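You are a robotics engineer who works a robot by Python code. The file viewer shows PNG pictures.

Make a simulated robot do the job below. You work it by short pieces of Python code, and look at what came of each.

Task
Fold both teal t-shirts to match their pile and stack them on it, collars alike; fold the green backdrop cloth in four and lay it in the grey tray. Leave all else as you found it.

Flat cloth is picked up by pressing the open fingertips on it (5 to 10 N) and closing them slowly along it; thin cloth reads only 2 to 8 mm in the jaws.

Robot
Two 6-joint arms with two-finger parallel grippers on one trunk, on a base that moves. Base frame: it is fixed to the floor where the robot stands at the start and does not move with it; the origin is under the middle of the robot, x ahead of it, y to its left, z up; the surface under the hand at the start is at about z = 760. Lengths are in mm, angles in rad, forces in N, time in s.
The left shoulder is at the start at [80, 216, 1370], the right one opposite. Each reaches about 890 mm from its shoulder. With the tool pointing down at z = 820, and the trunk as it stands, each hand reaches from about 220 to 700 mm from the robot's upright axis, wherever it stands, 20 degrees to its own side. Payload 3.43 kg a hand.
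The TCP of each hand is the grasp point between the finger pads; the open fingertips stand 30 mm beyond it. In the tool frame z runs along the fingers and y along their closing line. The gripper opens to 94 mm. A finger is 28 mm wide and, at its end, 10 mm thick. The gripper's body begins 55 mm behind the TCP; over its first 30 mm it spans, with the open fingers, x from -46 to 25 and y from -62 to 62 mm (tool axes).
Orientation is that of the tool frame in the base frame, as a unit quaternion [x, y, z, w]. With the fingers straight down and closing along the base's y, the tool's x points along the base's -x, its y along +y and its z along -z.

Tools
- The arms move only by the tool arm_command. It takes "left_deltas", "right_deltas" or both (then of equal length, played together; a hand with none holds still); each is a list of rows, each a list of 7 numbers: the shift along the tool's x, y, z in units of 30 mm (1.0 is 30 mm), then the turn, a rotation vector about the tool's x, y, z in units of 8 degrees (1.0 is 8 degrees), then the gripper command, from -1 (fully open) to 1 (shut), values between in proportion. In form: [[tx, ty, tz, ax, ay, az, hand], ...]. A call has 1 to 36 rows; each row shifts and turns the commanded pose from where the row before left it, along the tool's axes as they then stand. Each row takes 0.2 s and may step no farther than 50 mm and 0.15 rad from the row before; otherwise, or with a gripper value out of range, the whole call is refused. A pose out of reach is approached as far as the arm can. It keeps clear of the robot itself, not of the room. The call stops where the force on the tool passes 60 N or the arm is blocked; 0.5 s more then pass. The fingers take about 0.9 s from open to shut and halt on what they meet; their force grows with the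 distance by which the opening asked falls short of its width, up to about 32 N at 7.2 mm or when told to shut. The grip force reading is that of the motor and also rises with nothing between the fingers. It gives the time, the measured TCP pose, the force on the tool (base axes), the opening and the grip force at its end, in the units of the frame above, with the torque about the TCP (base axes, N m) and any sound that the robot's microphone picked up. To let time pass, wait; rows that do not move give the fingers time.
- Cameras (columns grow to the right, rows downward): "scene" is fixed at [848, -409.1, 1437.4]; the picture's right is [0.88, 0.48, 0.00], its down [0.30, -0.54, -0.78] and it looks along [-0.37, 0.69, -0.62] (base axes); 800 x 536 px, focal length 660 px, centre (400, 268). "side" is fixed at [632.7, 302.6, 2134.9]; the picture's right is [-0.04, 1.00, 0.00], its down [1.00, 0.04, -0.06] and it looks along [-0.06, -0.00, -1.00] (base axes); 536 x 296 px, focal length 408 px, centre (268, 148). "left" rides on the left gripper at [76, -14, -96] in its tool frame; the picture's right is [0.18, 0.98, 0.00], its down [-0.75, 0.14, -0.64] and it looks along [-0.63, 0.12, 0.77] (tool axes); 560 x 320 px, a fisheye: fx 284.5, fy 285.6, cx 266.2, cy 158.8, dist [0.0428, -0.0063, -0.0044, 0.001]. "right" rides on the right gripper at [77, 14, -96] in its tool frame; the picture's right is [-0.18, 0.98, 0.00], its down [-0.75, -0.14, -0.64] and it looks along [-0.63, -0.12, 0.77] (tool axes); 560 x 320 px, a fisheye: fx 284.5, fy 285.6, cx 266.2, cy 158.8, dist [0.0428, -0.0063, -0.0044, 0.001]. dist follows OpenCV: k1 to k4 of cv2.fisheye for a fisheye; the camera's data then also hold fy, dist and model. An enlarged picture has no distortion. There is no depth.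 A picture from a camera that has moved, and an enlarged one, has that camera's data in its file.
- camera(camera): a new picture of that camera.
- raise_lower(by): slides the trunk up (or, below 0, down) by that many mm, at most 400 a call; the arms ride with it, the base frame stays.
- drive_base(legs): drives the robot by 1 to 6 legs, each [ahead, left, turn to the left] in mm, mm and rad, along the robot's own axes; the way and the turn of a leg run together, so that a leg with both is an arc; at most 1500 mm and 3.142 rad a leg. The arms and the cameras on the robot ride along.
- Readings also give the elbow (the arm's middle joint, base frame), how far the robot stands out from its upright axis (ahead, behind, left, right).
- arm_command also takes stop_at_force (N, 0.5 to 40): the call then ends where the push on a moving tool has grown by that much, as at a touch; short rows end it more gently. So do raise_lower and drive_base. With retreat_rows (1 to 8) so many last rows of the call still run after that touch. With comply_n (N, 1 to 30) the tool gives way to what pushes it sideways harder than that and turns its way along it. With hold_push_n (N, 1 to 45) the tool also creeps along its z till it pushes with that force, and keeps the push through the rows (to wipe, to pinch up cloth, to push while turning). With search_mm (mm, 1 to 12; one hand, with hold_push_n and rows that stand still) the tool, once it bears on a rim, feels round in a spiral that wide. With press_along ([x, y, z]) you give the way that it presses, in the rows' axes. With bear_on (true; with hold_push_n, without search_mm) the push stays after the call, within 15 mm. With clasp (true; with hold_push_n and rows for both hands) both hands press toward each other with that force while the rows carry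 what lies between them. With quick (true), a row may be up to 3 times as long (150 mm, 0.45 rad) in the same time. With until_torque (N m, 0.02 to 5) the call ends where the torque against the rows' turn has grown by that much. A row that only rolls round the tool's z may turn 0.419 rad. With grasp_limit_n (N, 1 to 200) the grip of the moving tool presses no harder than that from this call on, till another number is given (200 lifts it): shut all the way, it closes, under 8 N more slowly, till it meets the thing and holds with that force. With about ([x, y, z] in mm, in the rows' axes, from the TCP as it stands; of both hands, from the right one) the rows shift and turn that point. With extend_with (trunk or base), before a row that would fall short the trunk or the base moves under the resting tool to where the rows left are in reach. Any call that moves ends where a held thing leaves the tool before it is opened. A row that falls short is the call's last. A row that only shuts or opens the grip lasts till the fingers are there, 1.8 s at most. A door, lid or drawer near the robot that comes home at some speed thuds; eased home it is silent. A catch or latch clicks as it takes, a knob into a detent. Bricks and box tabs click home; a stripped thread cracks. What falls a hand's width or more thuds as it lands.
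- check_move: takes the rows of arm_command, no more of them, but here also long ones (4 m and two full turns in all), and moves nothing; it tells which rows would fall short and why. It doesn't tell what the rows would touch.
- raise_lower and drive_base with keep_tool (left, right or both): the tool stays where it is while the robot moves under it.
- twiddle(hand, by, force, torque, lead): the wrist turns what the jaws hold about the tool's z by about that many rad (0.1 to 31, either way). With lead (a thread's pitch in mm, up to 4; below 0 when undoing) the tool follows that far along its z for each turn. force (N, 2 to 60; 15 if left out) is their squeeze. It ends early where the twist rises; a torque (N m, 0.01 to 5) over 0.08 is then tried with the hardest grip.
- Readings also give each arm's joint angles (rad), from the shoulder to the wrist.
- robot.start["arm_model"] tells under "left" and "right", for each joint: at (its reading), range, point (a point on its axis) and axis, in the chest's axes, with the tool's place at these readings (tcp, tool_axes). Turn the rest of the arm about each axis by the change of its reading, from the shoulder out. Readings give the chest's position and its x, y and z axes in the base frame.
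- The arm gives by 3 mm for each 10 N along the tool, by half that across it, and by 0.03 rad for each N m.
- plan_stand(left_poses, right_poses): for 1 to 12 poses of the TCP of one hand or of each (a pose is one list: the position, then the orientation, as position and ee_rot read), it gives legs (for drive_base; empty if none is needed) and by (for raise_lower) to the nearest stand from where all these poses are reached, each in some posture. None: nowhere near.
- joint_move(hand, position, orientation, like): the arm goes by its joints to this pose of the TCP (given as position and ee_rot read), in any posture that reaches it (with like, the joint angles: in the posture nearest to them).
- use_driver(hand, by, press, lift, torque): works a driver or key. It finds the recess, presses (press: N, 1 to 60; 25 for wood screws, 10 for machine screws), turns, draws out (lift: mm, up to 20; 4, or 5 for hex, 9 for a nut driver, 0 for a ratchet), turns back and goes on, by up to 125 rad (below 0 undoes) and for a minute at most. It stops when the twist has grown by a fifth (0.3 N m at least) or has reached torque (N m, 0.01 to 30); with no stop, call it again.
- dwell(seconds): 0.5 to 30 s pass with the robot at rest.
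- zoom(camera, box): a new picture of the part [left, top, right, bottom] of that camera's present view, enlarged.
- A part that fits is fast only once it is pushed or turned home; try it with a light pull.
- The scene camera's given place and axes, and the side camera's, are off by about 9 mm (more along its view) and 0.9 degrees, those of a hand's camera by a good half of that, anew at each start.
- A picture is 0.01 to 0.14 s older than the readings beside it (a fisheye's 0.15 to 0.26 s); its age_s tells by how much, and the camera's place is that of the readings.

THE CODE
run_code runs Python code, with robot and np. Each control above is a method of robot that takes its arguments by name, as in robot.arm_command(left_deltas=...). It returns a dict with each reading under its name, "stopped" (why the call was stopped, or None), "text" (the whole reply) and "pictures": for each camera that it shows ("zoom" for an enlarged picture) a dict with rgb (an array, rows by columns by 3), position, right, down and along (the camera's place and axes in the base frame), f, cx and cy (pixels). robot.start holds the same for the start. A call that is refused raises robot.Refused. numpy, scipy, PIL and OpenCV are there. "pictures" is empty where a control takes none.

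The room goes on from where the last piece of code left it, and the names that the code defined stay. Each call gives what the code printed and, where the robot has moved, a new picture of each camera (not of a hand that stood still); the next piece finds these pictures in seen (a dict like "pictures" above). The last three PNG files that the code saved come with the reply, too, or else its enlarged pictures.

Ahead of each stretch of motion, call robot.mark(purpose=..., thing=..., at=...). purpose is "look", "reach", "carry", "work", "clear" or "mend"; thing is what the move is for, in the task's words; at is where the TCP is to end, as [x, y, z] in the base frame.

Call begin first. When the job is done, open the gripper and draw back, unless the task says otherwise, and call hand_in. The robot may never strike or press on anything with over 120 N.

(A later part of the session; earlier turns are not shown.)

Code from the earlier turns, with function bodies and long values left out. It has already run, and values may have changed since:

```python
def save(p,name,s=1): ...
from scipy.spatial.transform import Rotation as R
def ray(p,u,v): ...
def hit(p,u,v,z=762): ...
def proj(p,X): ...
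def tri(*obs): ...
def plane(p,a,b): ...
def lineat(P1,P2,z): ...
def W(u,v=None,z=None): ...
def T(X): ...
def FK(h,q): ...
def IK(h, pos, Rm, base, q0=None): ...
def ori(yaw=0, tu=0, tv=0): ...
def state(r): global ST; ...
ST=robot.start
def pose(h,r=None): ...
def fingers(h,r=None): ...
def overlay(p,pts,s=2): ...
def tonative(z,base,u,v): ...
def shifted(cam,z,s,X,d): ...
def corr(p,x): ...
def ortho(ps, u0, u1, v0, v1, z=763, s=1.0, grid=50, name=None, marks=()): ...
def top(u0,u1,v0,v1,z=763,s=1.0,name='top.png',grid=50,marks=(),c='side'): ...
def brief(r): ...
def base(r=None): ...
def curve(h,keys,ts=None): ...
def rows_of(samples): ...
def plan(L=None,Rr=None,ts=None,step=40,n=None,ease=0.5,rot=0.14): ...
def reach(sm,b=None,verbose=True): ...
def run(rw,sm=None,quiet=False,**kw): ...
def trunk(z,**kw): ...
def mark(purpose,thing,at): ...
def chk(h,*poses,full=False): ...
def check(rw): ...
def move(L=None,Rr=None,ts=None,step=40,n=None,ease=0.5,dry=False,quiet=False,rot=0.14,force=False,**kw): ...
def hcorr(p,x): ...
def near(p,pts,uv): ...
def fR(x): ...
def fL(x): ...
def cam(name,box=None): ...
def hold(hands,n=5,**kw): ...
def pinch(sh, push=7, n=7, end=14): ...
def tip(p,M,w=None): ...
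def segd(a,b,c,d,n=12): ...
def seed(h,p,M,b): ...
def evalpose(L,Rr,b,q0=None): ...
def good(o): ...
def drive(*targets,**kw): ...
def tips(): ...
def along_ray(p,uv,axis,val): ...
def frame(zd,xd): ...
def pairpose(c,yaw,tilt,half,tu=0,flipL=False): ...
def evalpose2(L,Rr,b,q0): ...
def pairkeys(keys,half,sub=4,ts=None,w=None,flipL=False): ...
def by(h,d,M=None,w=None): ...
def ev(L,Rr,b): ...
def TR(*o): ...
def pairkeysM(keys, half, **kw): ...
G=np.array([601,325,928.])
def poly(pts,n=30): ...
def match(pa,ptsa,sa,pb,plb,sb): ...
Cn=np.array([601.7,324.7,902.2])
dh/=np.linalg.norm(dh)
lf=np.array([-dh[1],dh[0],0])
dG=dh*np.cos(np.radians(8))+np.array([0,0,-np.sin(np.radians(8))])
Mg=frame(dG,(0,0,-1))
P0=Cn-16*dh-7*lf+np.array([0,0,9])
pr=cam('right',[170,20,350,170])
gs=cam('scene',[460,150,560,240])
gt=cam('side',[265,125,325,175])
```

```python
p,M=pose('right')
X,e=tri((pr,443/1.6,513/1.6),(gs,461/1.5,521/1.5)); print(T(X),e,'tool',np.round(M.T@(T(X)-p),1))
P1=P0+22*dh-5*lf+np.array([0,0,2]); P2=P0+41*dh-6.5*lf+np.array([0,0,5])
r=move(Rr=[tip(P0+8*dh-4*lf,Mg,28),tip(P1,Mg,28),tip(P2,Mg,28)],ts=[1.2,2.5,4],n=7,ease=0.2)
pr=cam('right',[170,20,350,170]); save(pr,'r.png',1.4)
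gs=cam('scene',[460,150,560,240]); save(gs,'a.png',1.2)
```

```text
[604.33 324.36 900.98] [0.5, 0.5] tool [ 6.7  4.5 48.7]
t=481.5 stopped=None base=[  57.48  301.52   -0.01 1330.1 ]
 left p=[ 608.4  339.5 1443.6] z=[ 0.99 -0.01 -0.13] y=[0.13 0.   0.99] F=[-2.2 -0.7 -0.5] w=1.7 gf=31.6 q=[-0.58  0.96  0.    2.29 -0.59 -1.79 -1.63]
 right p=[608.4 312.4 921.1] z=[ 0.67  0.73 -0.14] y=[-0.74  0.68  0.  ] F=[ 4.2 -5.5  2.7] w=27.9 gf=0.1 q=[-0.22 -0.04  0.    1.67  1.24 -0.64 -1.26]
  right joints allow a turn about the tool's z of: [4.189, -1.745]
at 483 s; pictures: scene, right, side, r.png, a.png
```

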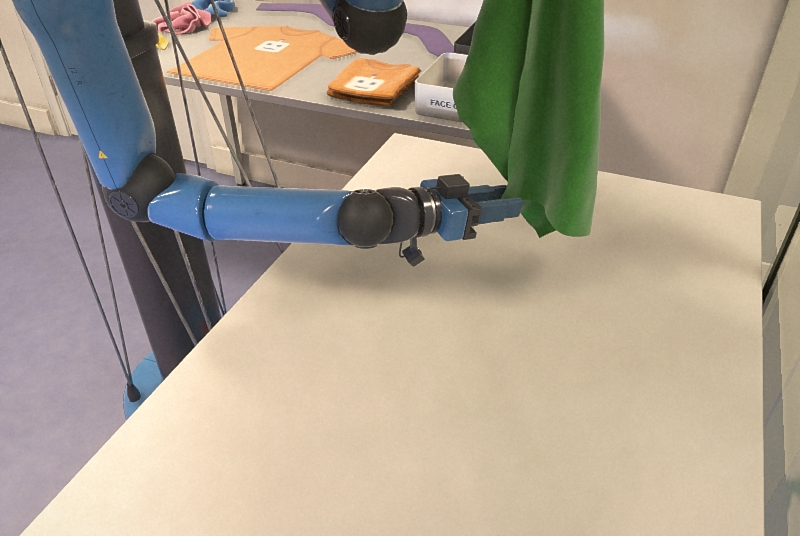

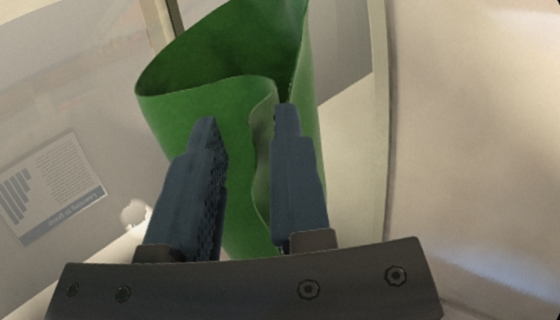

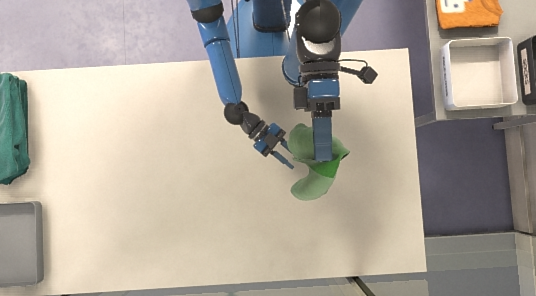

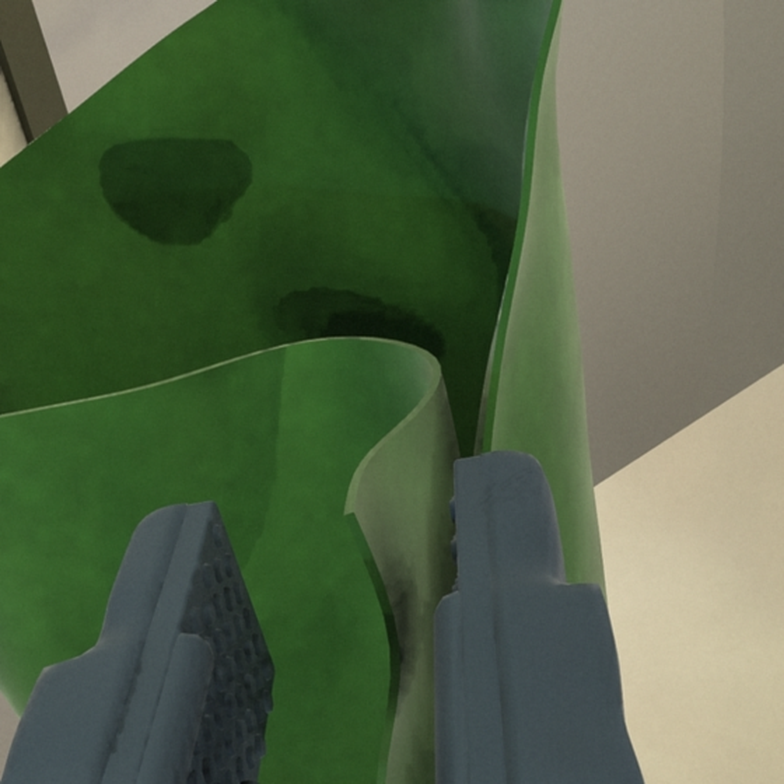

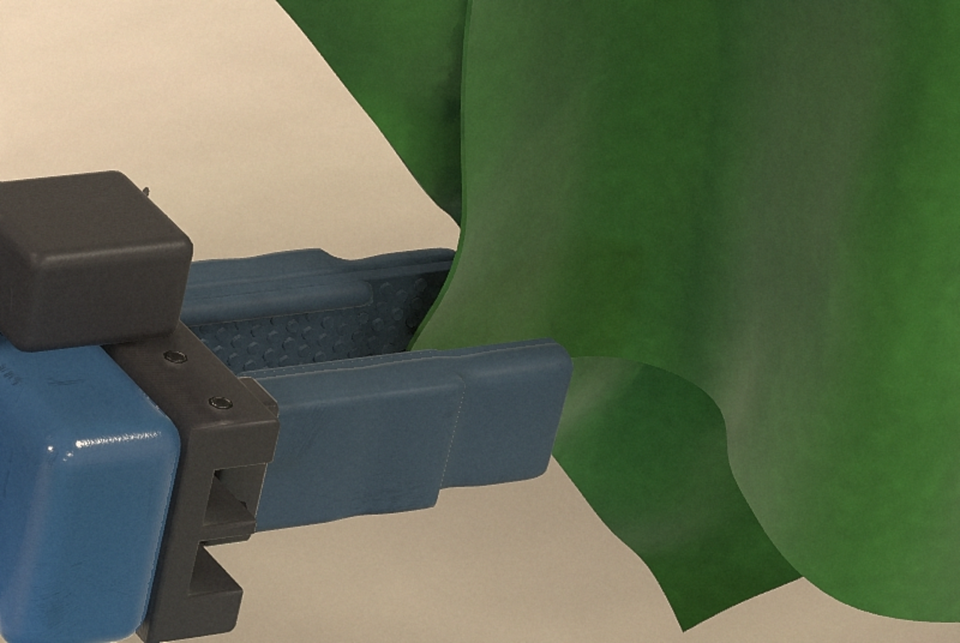

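```python
p,M=pose('right')
r=move(Rr=[(p+3*dh+2*lf,M,16),(p+5*dh+3*lf,M,0),(p+5*dh+3*lf,M,0)],ts=[2,4,7],n=7,ease=0)
pr=cam('right',[170,20,350,170]); save(pr,'r.png',1.4)
gs=cam('scene',[460,150,560,240]); save(gs,'a.png',1.2)
```

```text
t=484.7 stopped=None base=[  57.38  301.53   -0.01 1330.1 ]
 left p=[ 608.4  339.4 1443.6] z=[ 0.99 -0.01 -0.13] y=[0.13 0.   0.99] F=[-2.2 -0.8 -0.7] w=1.7 gf=31.8 q=[-0.58  0.96  0.    2.29 -0.59 -1.79 -1.63]
 right p=[609.5 317.3 920.6] z=[ 0.67  0.73 -0.13] y=[-0.74  0.68 -0.  ] F=[ 3.4 -5.5  1.2] w=2.1 gf=19.2 q=[-0.24 -0.03  0.    1.66  1.25 -0.62 -1.28]
  right joints allow a turn about the tool's z of: [4.189, -1.745]
at 485 s; pictures: scene, right, side, r.png, a.png
```

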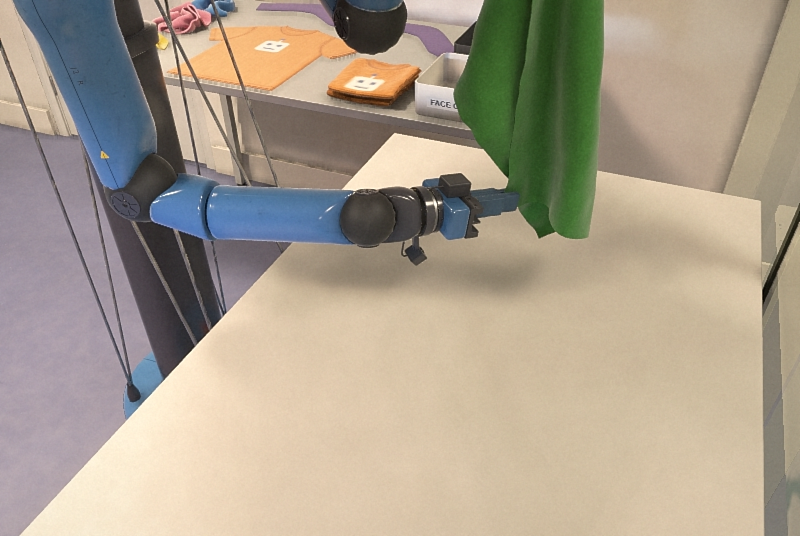

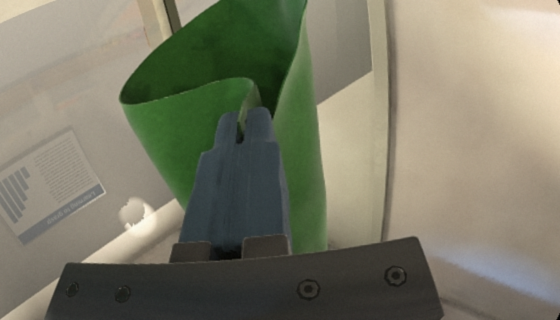

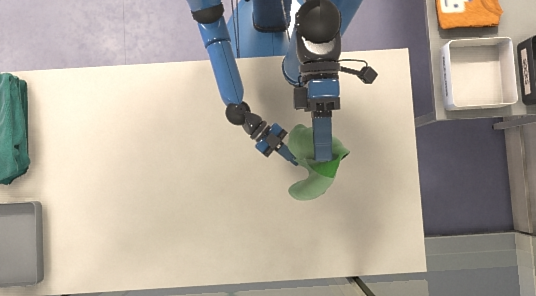

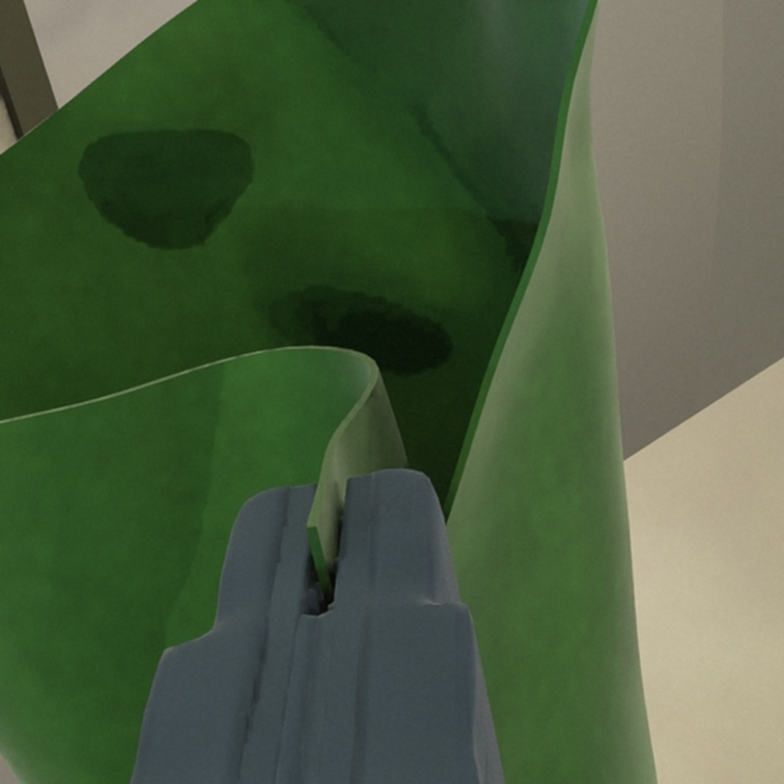

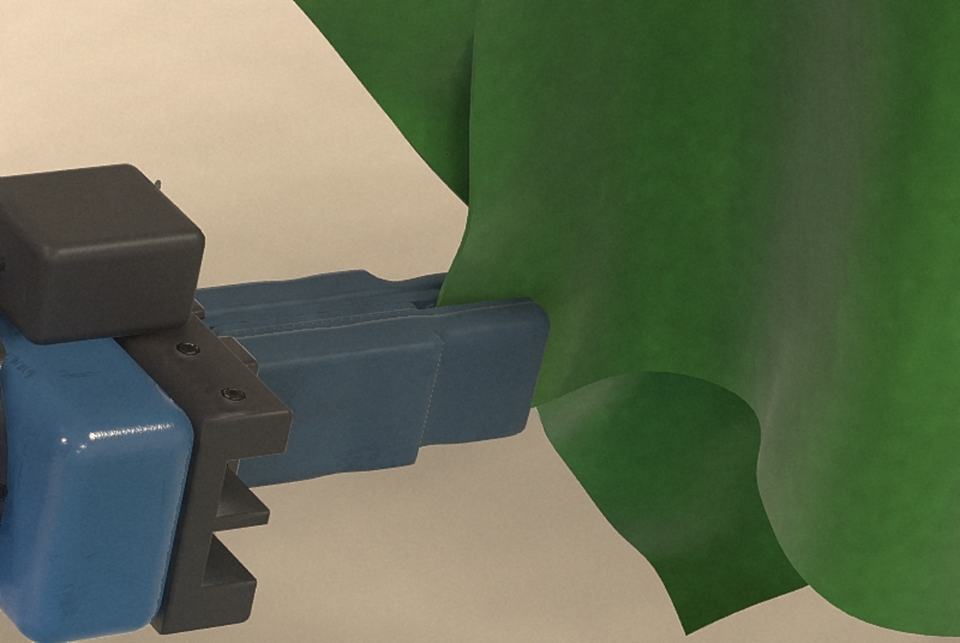

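```python
mark('work','green backdrop cloth: spread it by two corners',(535,48,1245))
a,b=tips(); c0=(a+b)/2; print(a,b,np.linalg.norm(a-b))
from scipy.spatial.transform import Slerp
MR0=pose('right')[1]; ML0=pose('left')[1]; MR1=ori(90,64); ML1=ori(-90,64)
sR=Slerp([0,1],R.from_matrix([MR0,MR1])); sL=Slerp([0,1],R.from_matrix([ML0,ML1]))
Lk=[];Rk=[]
for s in np.linspace(0,1,9)[1:]:
    th=s*np.pi/2; d=523+(500-523)*s-25*np.sin(np.pi*s); c=c0+(np.array([565,300,1230])-c0)*s+np.array([0,0,25*np.sin(np.pi*s)])
    e=np.array([0,np.sin(th),np.cos(th)])*d/2+(1-s)*np.array([(a-b)[0]/2,0,0])
    Lk.append(tip(c+e,sL(s).as_matrix())); Rk.append(tip(c-e,sR(s).as_matrix()))
r=move(L=Lk,Rr=Rk,ts=list(range(1,9)),step=30,ease=0.6)
save(cam('scene',[250,0,700,380]),'a.png',1.4)
```

```text
[ 638.15  339.19 1439.55] [629.62 339.15 916.57] 523.0524319245011
check: 21 left hand would fall short: row 6, 7, 8, 9, 10, 11, 13, 17, 18, 20 (row 6: joint 5 at its end (1 is at the shoulder); short by 10.0 mm and 0.017 rad; no clear posture reaches the last pose from here; it does with the base -71.0 mm ahead and 71.0 to the left; it does with the tool turned by [-0.227, -0.017, -0.471] rad about the base axes; with extend_with the robot looks for a place from which the rows are in reach)
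right hand would fall short: row 15, 16, 17, 18, 19, 20, 21 (row 15: joint 3 at its end (1 is at the shoulder); short by 21.0 mm and 0.087 rad; no clear posture reaches the last pose from here; it does with the base -71.0 mm ahead and 71.0 to the left; it does with the tool turned by [0.227, 0.017, 0.471] rad about the base axes; with extend_with the robot looks for a place from which the rows are in reach)
 reach left n 21 err [ 0  0  0  0  0  0  7 14 20 25 29 32 34 36 38 39 41 42 43 44 44 45] elbow zmin 1029 q [ 0.2   0.49  0.    2.57  0.24 -2.01 -1.57]
 reach right n 21 err [ 0  0  0  0  0  0  0  0  0  0  0  0  0  0  0  9 18 25 31 35 39 41] elbow zmin 966 q [ 0.19  0.49  0.    2.57  0.24 -2.01 -1.57]
Traceback (most recent call last):
  File "code159", line 11, in <module>
    r=move(L=Lk,Rr=Rk,ts=list(range(1,9)),step=30,ease=0.6)
  File "code12", line 17, in move
    if not ok and not force: raise Exception('not in reach')
                             ^^^^^^^^^^^^^^^^^^^^^^^^^^^^^^^
Exception: not in reach
at 485 s; pictures: scene, side
```

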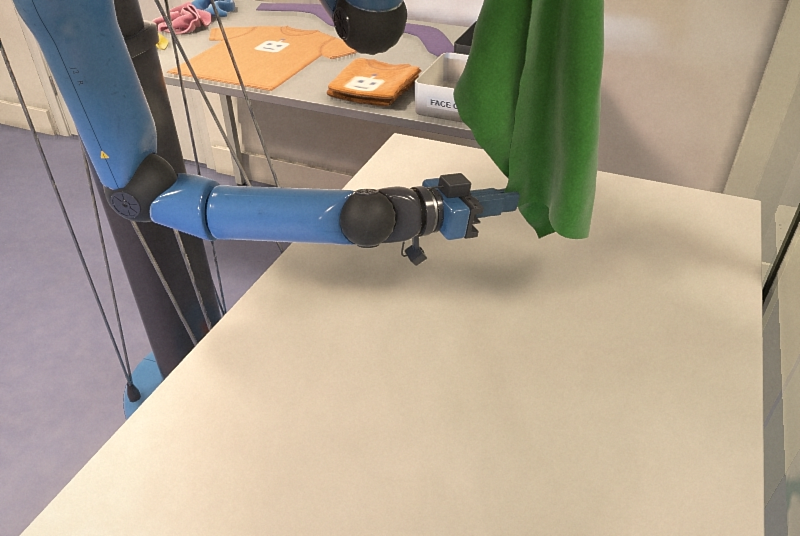

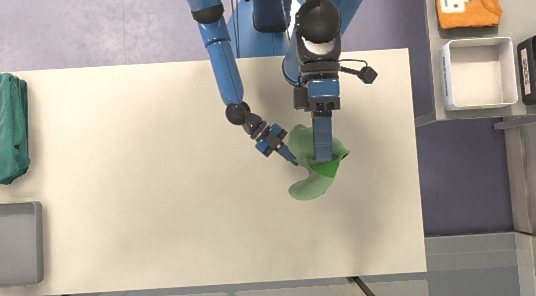

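```python
MR1=ori(90,70); ML1=ori(-90,70)
sR=Slerp([0,1],R.from_matrix([MR0,MR1])); sL=Slerp([0,1],R.from_matrix([ML0,ML1]))
Lk=[];Rk=[]
for s in np.linspace(0,1,9)[1:]:
    th=s*np.pi/2; d=523+(500-523)*s-25*np.sin(np.pi*s); c=c0+(np.array([655,300,1205])-c0)*s+np.array([35,0,20])*np.sin(np.pi*s)
    e=np.array([0,np.sin(th),np.cos(th)])*d/2+(1-s)*np.array([(a-b)[0]/2,0,0])
    Lk.append(tip(c+e,sL(s).as_matrix())); Rk.append(tip(c-e,sR(s).as_matrix()))
mark('work','green backdrop cloth: spread it by two corners',(627,50,1215))
r=move(L=Lk,Rr=Rk,ts=list(range(1,9)),step=30,ease=0.6)
save(cam('scene',[250,0,700,380]),'a.png',1.4)
```

```text
t=489.2 stopped=None base=[  57.38  301.53   -0.01 1330.1 ]
 left p=[ 626.2  550.8 1216.2] z=[ 0.94  0.   -0.34] y=[ 0.34 -0.    0.94] F=[-0.9 -1.1  0.4] w=1.7 gf=31.5 q=[ 0.11  0.34  0.    2.46  0.09 -1.58 -1.61]
 right p=[ 626.6   51.8 1217.1] z=[ 0.94 -0.01 -0.35] y=[-0.35 -0.   -0.94] F=[ 4.8 -3.2 -1.8] w=2.1 gf=19.6 q=[ 0.11  0.35  0.    2.45  0.1  -1.58 -1.61]
  left joints allow a turn about the tool's z of: [1.396, -4.538] | right joints allow a turn about the tool's z of: [4.538, -1.396]
at 490 s; pictures: scene, right, left, side, a.png
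```

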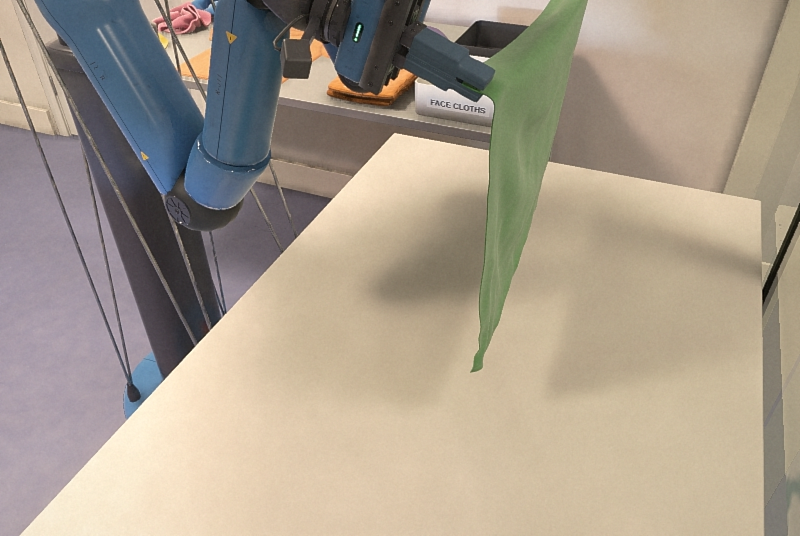

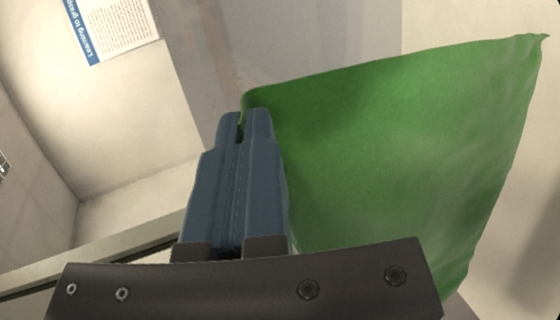

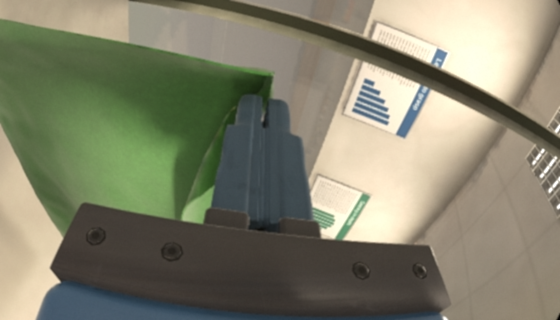

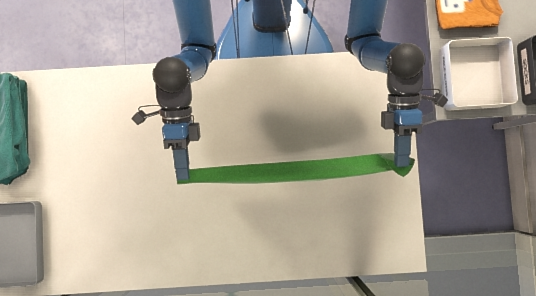

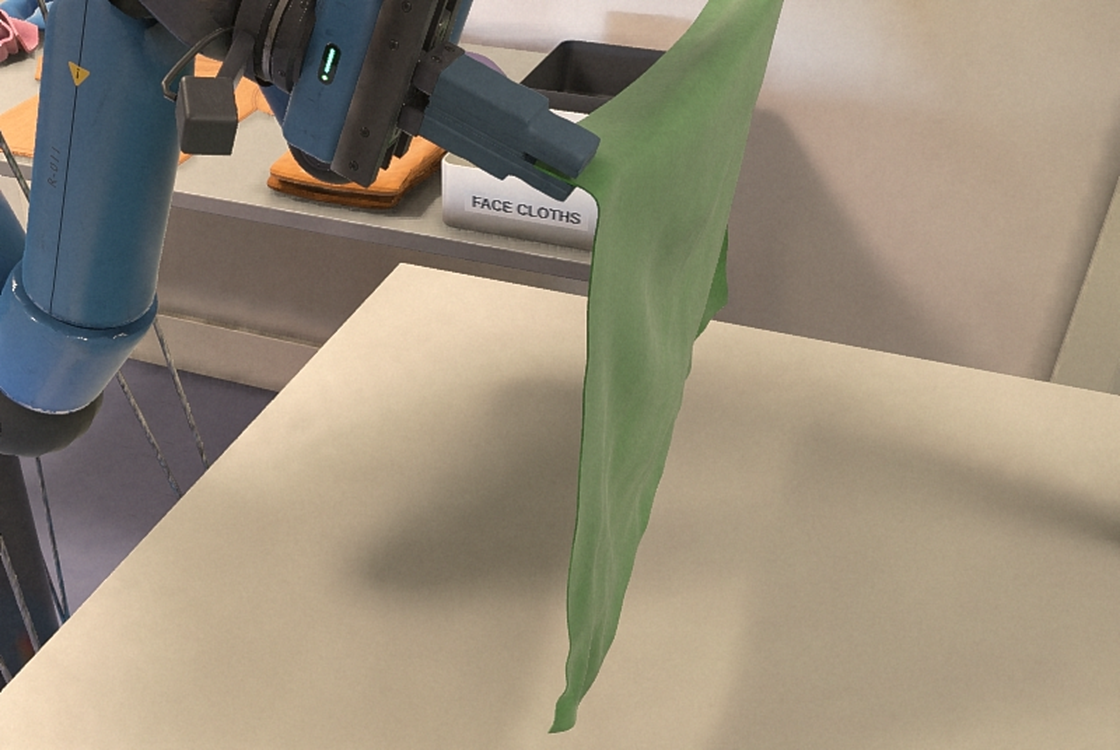

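```python
gs=cam('scene',[250,0,700,380]); pr=cam('right'); 
print('bottom right',TR((gs,549/1.4,732/1.4),(pr,549,35)))
gt=cam('side',[165,130,430,200]); save(gt,'t.png',2.4)
gl=cam('left',[170,30,330,200]); save(gl,'l.png',1.3)
print(tips())
for q in ((583,122),(640,85),(680,45),(708,0)): print(q,np.round(along_ray(gs,(q[0]/1.4,q[1]/1.4),0,645)))
for q in ((724,305),(700,335),(688,372),(655,495),(610,650)): print(q,np.round(along_ray(gs,(q[0]/1.4,q[1]/1.4),0,668)))
```

```text
bottom right (array([660.3,  54. , 843. ]), [1.6, 1.6])
[array([ 654.35,  550.91, 1205.85]), array([ 654.73,   51.63, 1206.74])]
(583, 122) [ 645.   75. 1218.]
(640, 85) [ 645.  179. 1200.]
(680, 45) [ 645.  267. 1194.]
(708, 0) [ 645.  333. 1201.]
(724, 305) [668. 439. 946.]
(700, 335) [668. 345. 969.]
(688, 372) [668. 317. 954.]
(655, 495) [668. 254. 889.]
(610, 650) [668. 164. 818.]
at 491 s; pictures: t.png, l.png
```

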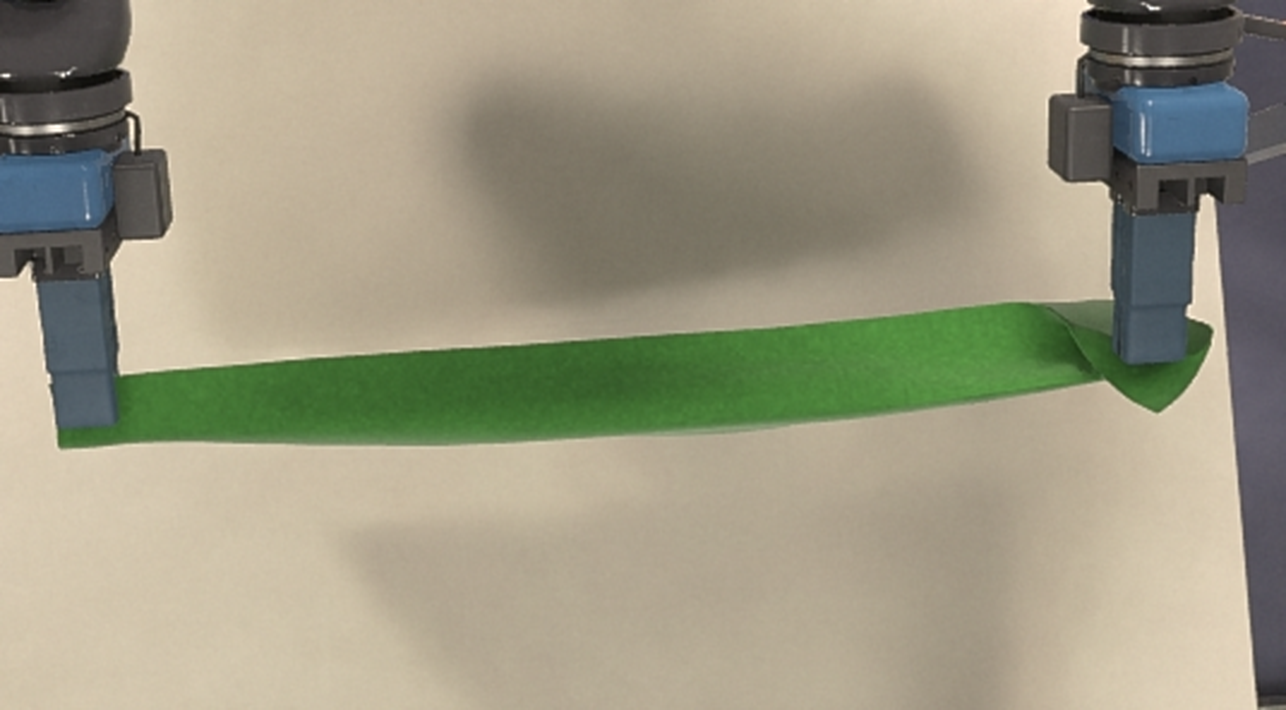

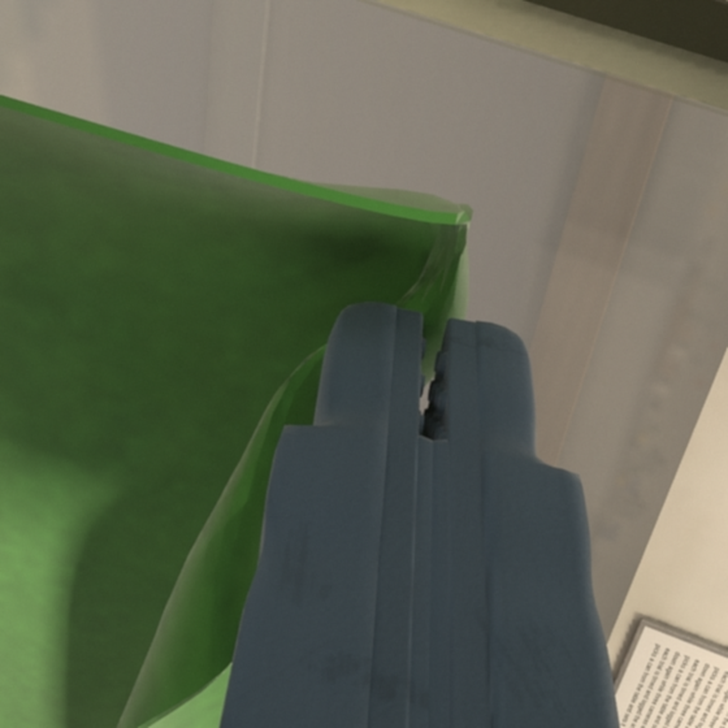

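```python
for u0 in (300,340):
 for hd in (15,25,35):
  for cz in (1380,1430):
   for dv in (120,170,220,270):
        b=(42,270-dv,np.radians(hd),cz)
        A0=(tip((u0+24,270,762),ori(0,3,-3)),tip((u0+168,270,762),ori(180,-3,-3)))
        A1=(tip((u0+24,200,880),ori(0,14,5)),tip((u0+168,200,880),ori(180,0,5)))
        o=[evalpose(*P,b) for P in (A0,A1)]
        if all(x[h]['e']<3 for x in o for h in('left','right')): print(u0,hd,cz,dv,[(good(x),x['aa'],x['left']['st'],x['left']['col']) for x in o],np.round(o[0]['right']['q'][-1],2))
```

```text
at 491 s; pictures: none, as the robot has not moved
```

```python
print(ST.keys() if hasattr(ST,'keys') else '')
print([ (j['range']) for j in robot.start['arm_model']['right']['joints']] if 'joints' in robot.start['arm_model']['right'] else robot.start['arm_model']['right'])
u0=300
for yw in (0,180):
  for dv in (150,220):
        b=(42,270-dv,np.radians(15),1430)
        A0=(tip((u0+24,270,762),ori(0,3,-3)),tip((u0+168,270,762),ori(yw,-3,-3)))
        print(yw,dv,evalpose(*A0,b))
```

```text
dict_keys(['stopped', 'text', 't', 'left_position', 'left_ee_rot', 'left_ft_force', 'left_wrist_torque', 'left_grip_width', 'left_grip_force', 'left_joint angles', 'left_elbow', 'right_position', 'right_ee_rot', 'right_ft_force', 'right_wrist_torque', 'right_grip_width', 'right_grip_force', 'right_joint angles', 'right_elbow', "left joints allow a turn about the tool's z of", "right joints allow a turn about the tool's z of", 'trunk travel left (down, up)', 'robot x, y, heading', 'stands out', 'chest position', 'chest axes', 'pictures'])
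{'at': [-0.62622, 0.33441, 0.0, 1.58842, -0.0007, -1.92143, 0.62396], 'range': [[-1.8675, 1.8675], [-1.15192, 2.16421], [0.0, 0.0], [0.03491, 2.56563], [-2.86234, 2.86234], [-2.00713, 2.00713], [-3.00197, 3.00197]], 'point': [[79.7, -215.8, 102.1], [79.7, -215.8, 0.2], [108.7, -194.9, -102.5], [204.5, -125.5, -330.0], [292.1, -62.2, -329.7], [456.3, 56.6, -255.2], [456.4, 56.7, -325.2]], 'axis': [[0.0002, 0.0001, -1.0], [0.5861, -0.8102, 0.0], [0.0, 0.0, 0.0], [0.5861, -0.8102, 0.0], [0.7605, 0.5502, 0.3449], [0.5859, -0.8104, 0.0007], [0.0017, 0.0003, -1.0]], 'slides': [False, False, False, False, False, False, False], 'tcp': [456.7, 56.7, -460.2], 'tool_axes': [[-1.0, -0.002, -0.0017], [-0.002, 1.0, 0.0003], [0.0017, 0.0003, -1.0]]}
0 150 {'left': {'e': 0, 'st': 101, 'col': 277, 'elz': 1070, 'q': array([-0.52, -0.25,  0.  ,  1.7 ,  0.04, -1.39,  0.26])}, 'right': {'e': 0, 'st': 157, 'col': 288, 'elz': 1105, 'q': array([-0.59,  0.36,  0.  ,  0.98,  0.01, -1.41,  0.85])}, 'aa': 133}
0 220 {'left': {'e': 0, 'st': 107, 'col': 260, 'elz': 1071, 'q': array([-0.25, -0.27,  0.  ,  1.72,  0.05, -1.4 , -0.02])}, 'right': {'e': 0, 'st': 168, 'col': 290, 'elz': 1161, 'q': array([-0.68,  0.64,  0.  ,  0.51,  0.01, -1.22,  0.94])}, 'aa': 146}
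180 150 {'left': {'e': 0, 'st': 101, 'col': 277, 'elz': 1070, 'q': array([-0.52, -0.25,  0.  ,  1.7 ,  0.04, -1.39,  0.26])}, 'right': {'e': 129, 'st': 183, 'col': 298, 'elz': 1184, 'q': array([-0.35,  0.73,  0.  ,  0.03,  0.61, -0.86,  3.  ])}, 'aa': 147}
180 220 {'left': {'e': 0, 'st': 107, 'col': 260, 'elz': 1071, 'q': array([-0.25, -0.27,  0.  ,  1.72,  0.05, -1.4 , -0.02])}, 'right': {'e': 132, 'st': 181, 'col': 298, 'elz': 1187, 'q': array([-0.46,  0.74,  0.  ,  0.03,  0.73, -0.73,  3.  ])}, 'aa': 147}
at 491 s; pictures: none, as the robot has not moved
```

```python
mark('work','green backdrop cloth: lay it down and fold it in half',(315,-230,800))
drive((-285,20,0))
a,b=tips(); print(a,b); VCc=(a[1]+b[1])/2
def ck(keys,w=None,half=250,dzl=-12):
    return dict(L=[tip((u,VCc+half,z+dzl*k),ori(-90,t),w) for u,z,t,k in keys],Rr=[tip((u,VCc-half,z),ori(90,t),w) for u,z,t,k in keys])
K=ck([(292,1160,66,0.5),(294,1128,64,1),(318,1104,63,1),(400,1030,60,1),(495,945,58,1)])
move(**K,ts=[1.5,2.5,3.5,6,9],n=22,ease=0.3,dry=True)
```

```text
t=494.7 stopped=None base=[-279.37   20.13    0.01 1330.1 ]
 left p=[ 288.8  275.8 1215. ] z=[ 0.94  0.02 -0.34] y=[0.34 0.   0.94] F=[-1.7 -0.8 -0.8] w=1.7 gf=32.1 q=[ 0.11  0.34  0.    2.46  0.09 -1.58 -1.61]
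 right p=[ 297.1 -223.  1216.4] z=[ 0.94  0.01 -0.35] y=[-0.35 -0.01 -0.94] F=[ 3.5 -3.6 -1.7] w=2.1 gf=19.2 q=[ 0.11  0.35  0.    2.45  0.1  -1.58 -1.61]
[ 316.92  276.28 1204.65] [ 325.24 -222.79 1205.98]
check: 22 every row is in reach
 reach left n 22 err 0 elbow zmin 975 q [ 0.07  0.42  0.    1.4   0.1  -0.81 -1.68]
 reach right n 22 err 0 elbow zmin 976 q [ 0.06  0.41  0.    1.45  0.06 -0.85 -1.64]
at 495 s; pictures: scene, right, left, side
```

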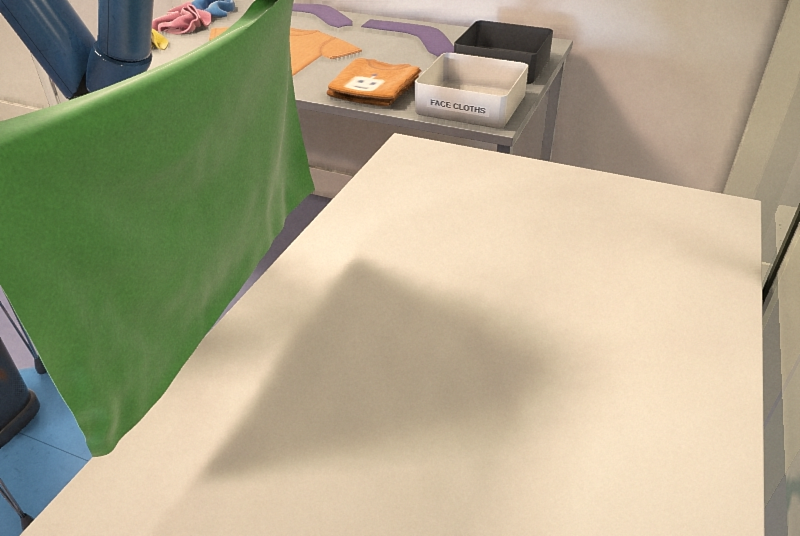

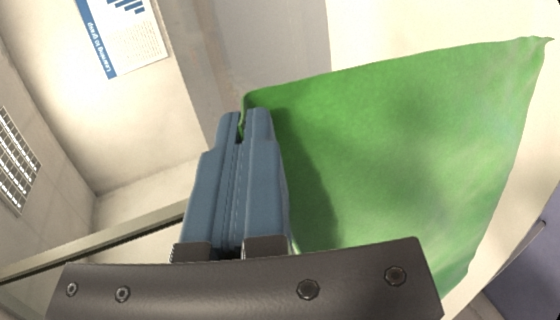

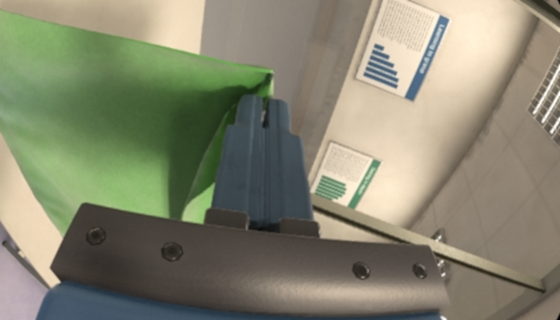

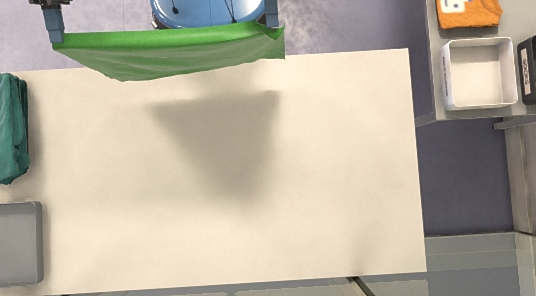

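```python
state(robot.dwell(seconds=2.0))
gs=cam('scene'); save(gs,'s.png',1.5); gt=cam('side',[40,0,310,110]); save(gt,'t.png',2.4)
```

```text
at 499 s; pictures: scene, side, s.png, t.png
```

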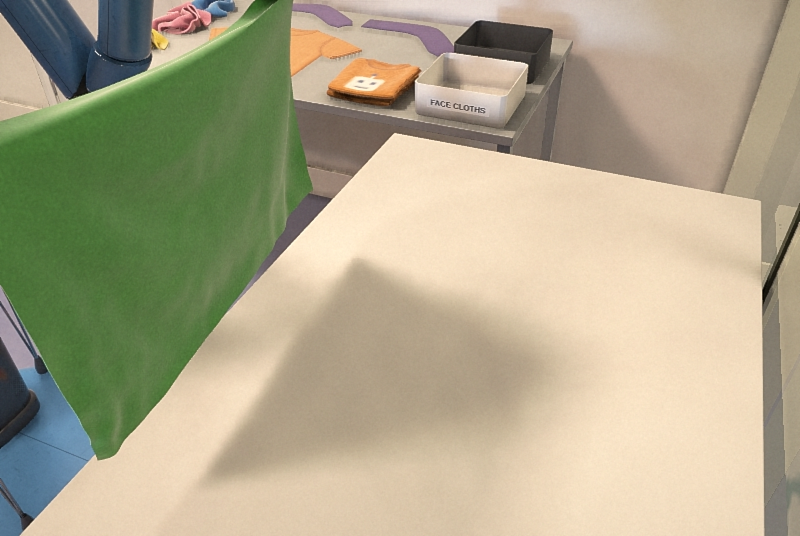

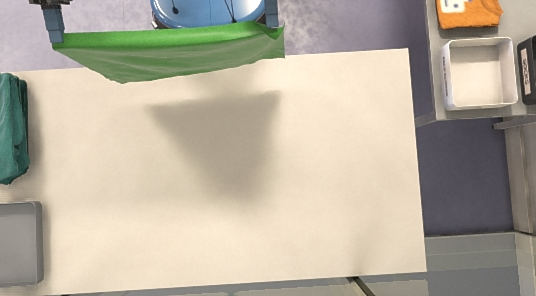

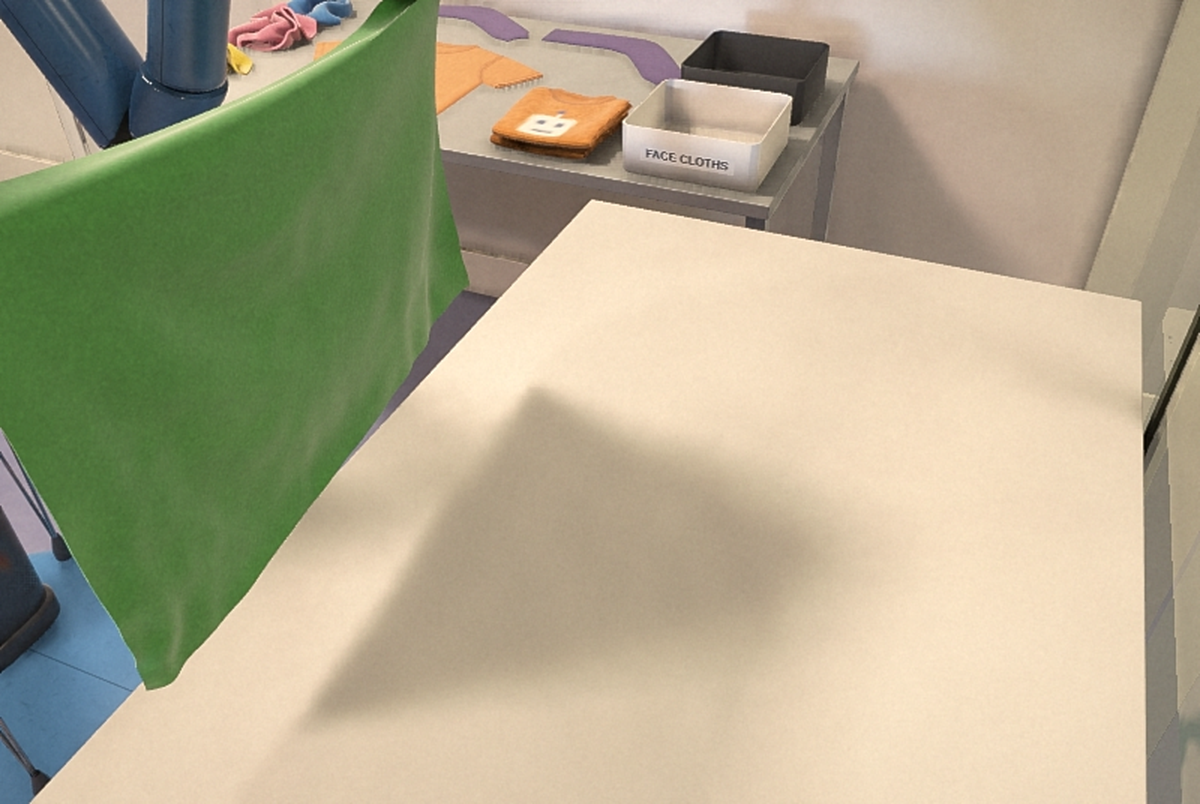

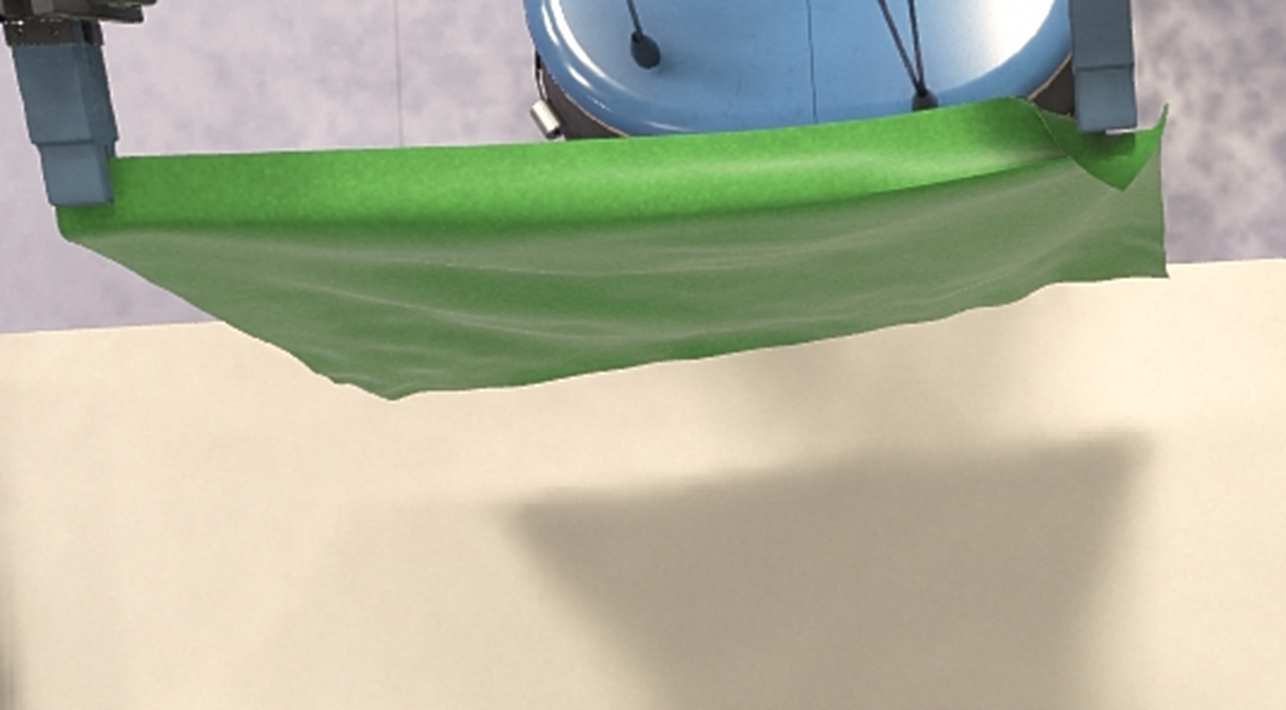

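```python
print('right',TR((gs,147/1.5,689/1.5),(gt,335/2.4,382/2.4)),'left',TR((gs,468/1.5,285/1.5),(gt,1168/2.4,277/2.4)))
print(tips())
for q in ((240,600),(330,480),(420,355)): print(np.round(along_ray(gs,(q[0]/1.5,q[1]/1.5),0,328)))
```

```text
right (array([ 336.4, -231.6,  857.4]), [7.2, 7.2]) left (array([293.5, 321.4, 860.7]), [0.0, 0.0])
[array([ 315.21,  274.16, 1205.76]), array([ 323.34, -224.97, 1206.44])]
[ 328. -121.  827.]
[328.   8. 847.]
[328. 166. 877.]
at 499 s; pictures: none, as the robot has not moved
```

```python
VL,VR=274.5,-225
Lk=[tip((322,VL,1150),ori(-90,66)),tip((326,VL,1110),ori(-90,64)),tip((347,VL,1087),ori(-90,63)),tip((424,VL,1015),ori(-90,60)),tip((512,VL,932),ori(-90,58))]
Rk=[tip((300,VR,1160),ori(90,66)),tip((300,VR,1126),ori(90,64)),tip((322,VR,1103),ori(90,63)),tip((404,VR,1030),ori(90,60)),tip((497,VR,945),ori(90,58))]
move(L=Lk,Rr=Rk,ts=[1.5,2.5,3.5,6,9],n=22,ease=0.3)
top(230,620,-320,380,z=762,s=1.4,name='top.png')
save(cam('scene',[0,150,500,536]),'s.png',1.3)
```

```text
t=504.4 stopped=None base=[-277.9    21.8     0.01 1330.1 ]
 left p=[487.3 276.3 947.6] z=[ 0.85  0.01 -0.53] y=[0.53 0.   0.85] F=[-2.  -1.7  0.7] w=1.7 gf=31.9 q=[ 0.07  0.47  0.    1.32  0.09 -0.78 -1.67]
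 right p=[ 472.3 -223.2  961. ] z=[ 0.85  0.   -0.53] y=[-0.53 -0.   -0.85] F=[ 3.8 -2.5 -0.4] w=2.1 gf=19.4 q=[ 0.06  0.42  0.    1.45  0.06 -0.85 -1.65]
  left joints allow a turn about the tool's z of: [1.222, -4.712] | right joints allow a turn about the tool's z of: [4.538, -1.222]
at 505 s; pictures: scene, right, left, side, top.png, s.png
```

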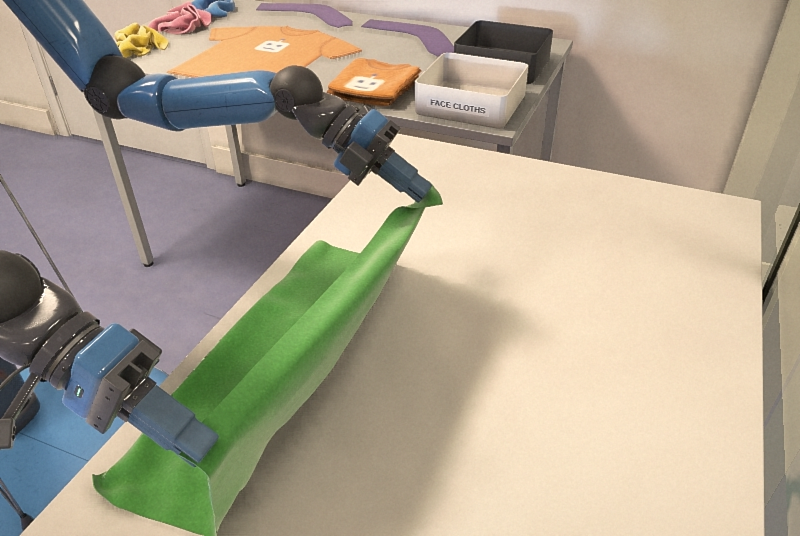

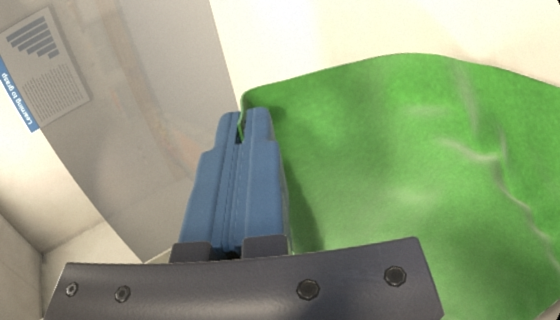

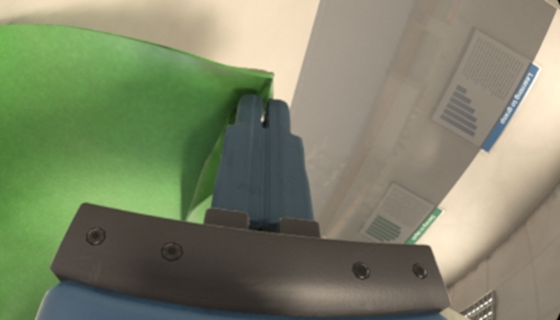

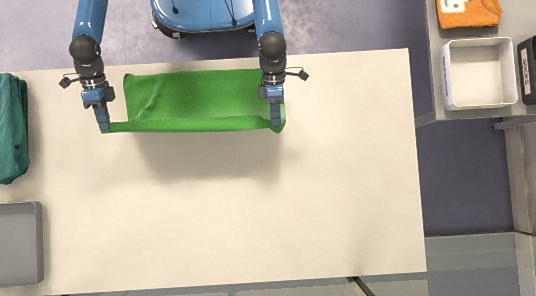

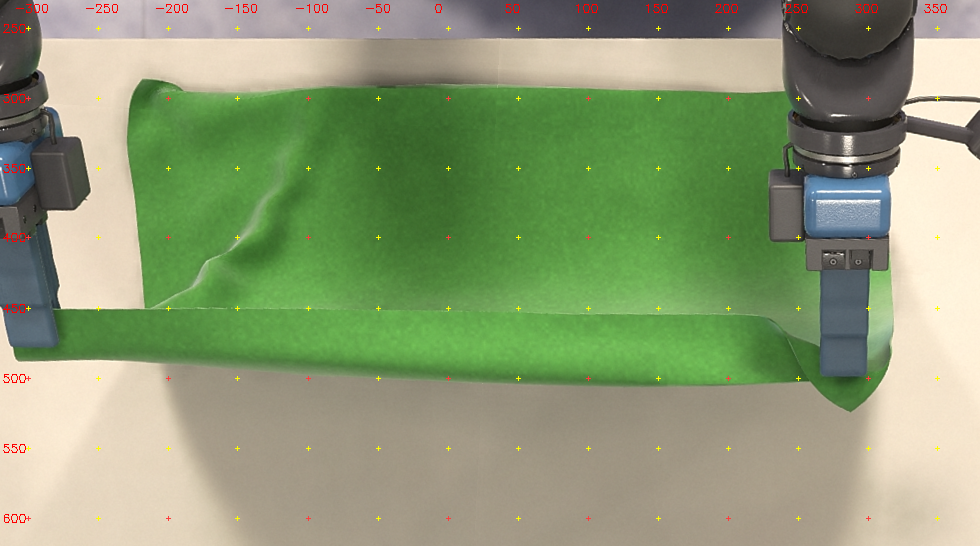

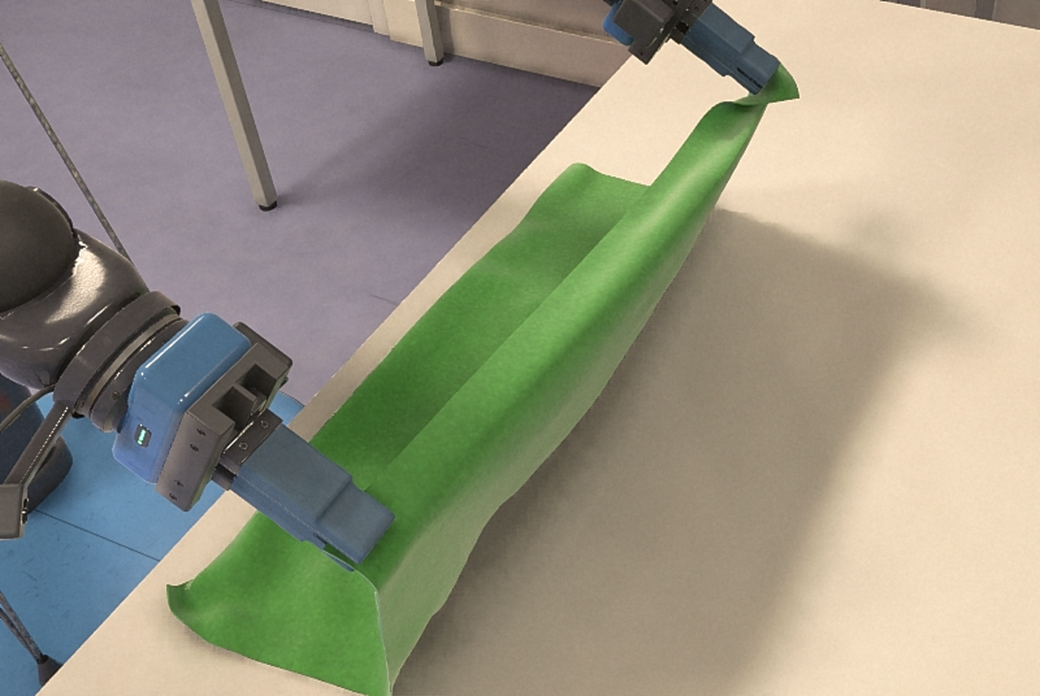

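```python
Lk=[tip((470,277,922),ori(-90,57)),tip((395,281,856),ori(-90,54)),tip((332,283,786),ori(-90,52))]
Rk=[tip((457,-222.5,932),ori(90,57)),tip((385,-218.5,862),ori(90,54)),tip((322,-216.5,786),ori(90,52))]
move(L=Lk,Rr=Rk,ts=[1.5,4.5,8],n=16,ease=0.5)
top(230,620,-320,380,z=765,s=1.4,name='top.png')
save(cam('right',[140,0,420,200]),'r.png',1.2)
save(cam('left',[120,0,400,200]),'l.png',1.2)
```

```text
t=508.3 stopped=None base=[-277.9    21.8     0.01 1330.1 ]
 left p=[307.3 283.  806.1] z=[ 0.79 -0.   -0.62] y=[ 0.62 -0.    0.79] F=[-1.  -0.5 -0.4] w=1.7 gf=32.3 q=[ 0.13 -0.01  0.    1.59  0.18 -0.69 -1.8 ]
 right p=[ 298.1 -216.   805. ] z=[ 0.79  0.   -0.61] y=[-0.61  0.   -0.79] F=[ 3.8 -3.3 -0.3] w=2.1 gf=19.7 q=[ 0.07 -0.06  0.    1.64  0.09 -0.67 -1.67]
  left joints allow a turn about the tool's z of: [1.222, -4.712] | right joints allow a turn about the tool's z of: [4.538, -1.222]
at 508 s; pictures: scene, right, left, side, top.png, r.png, l.png
```

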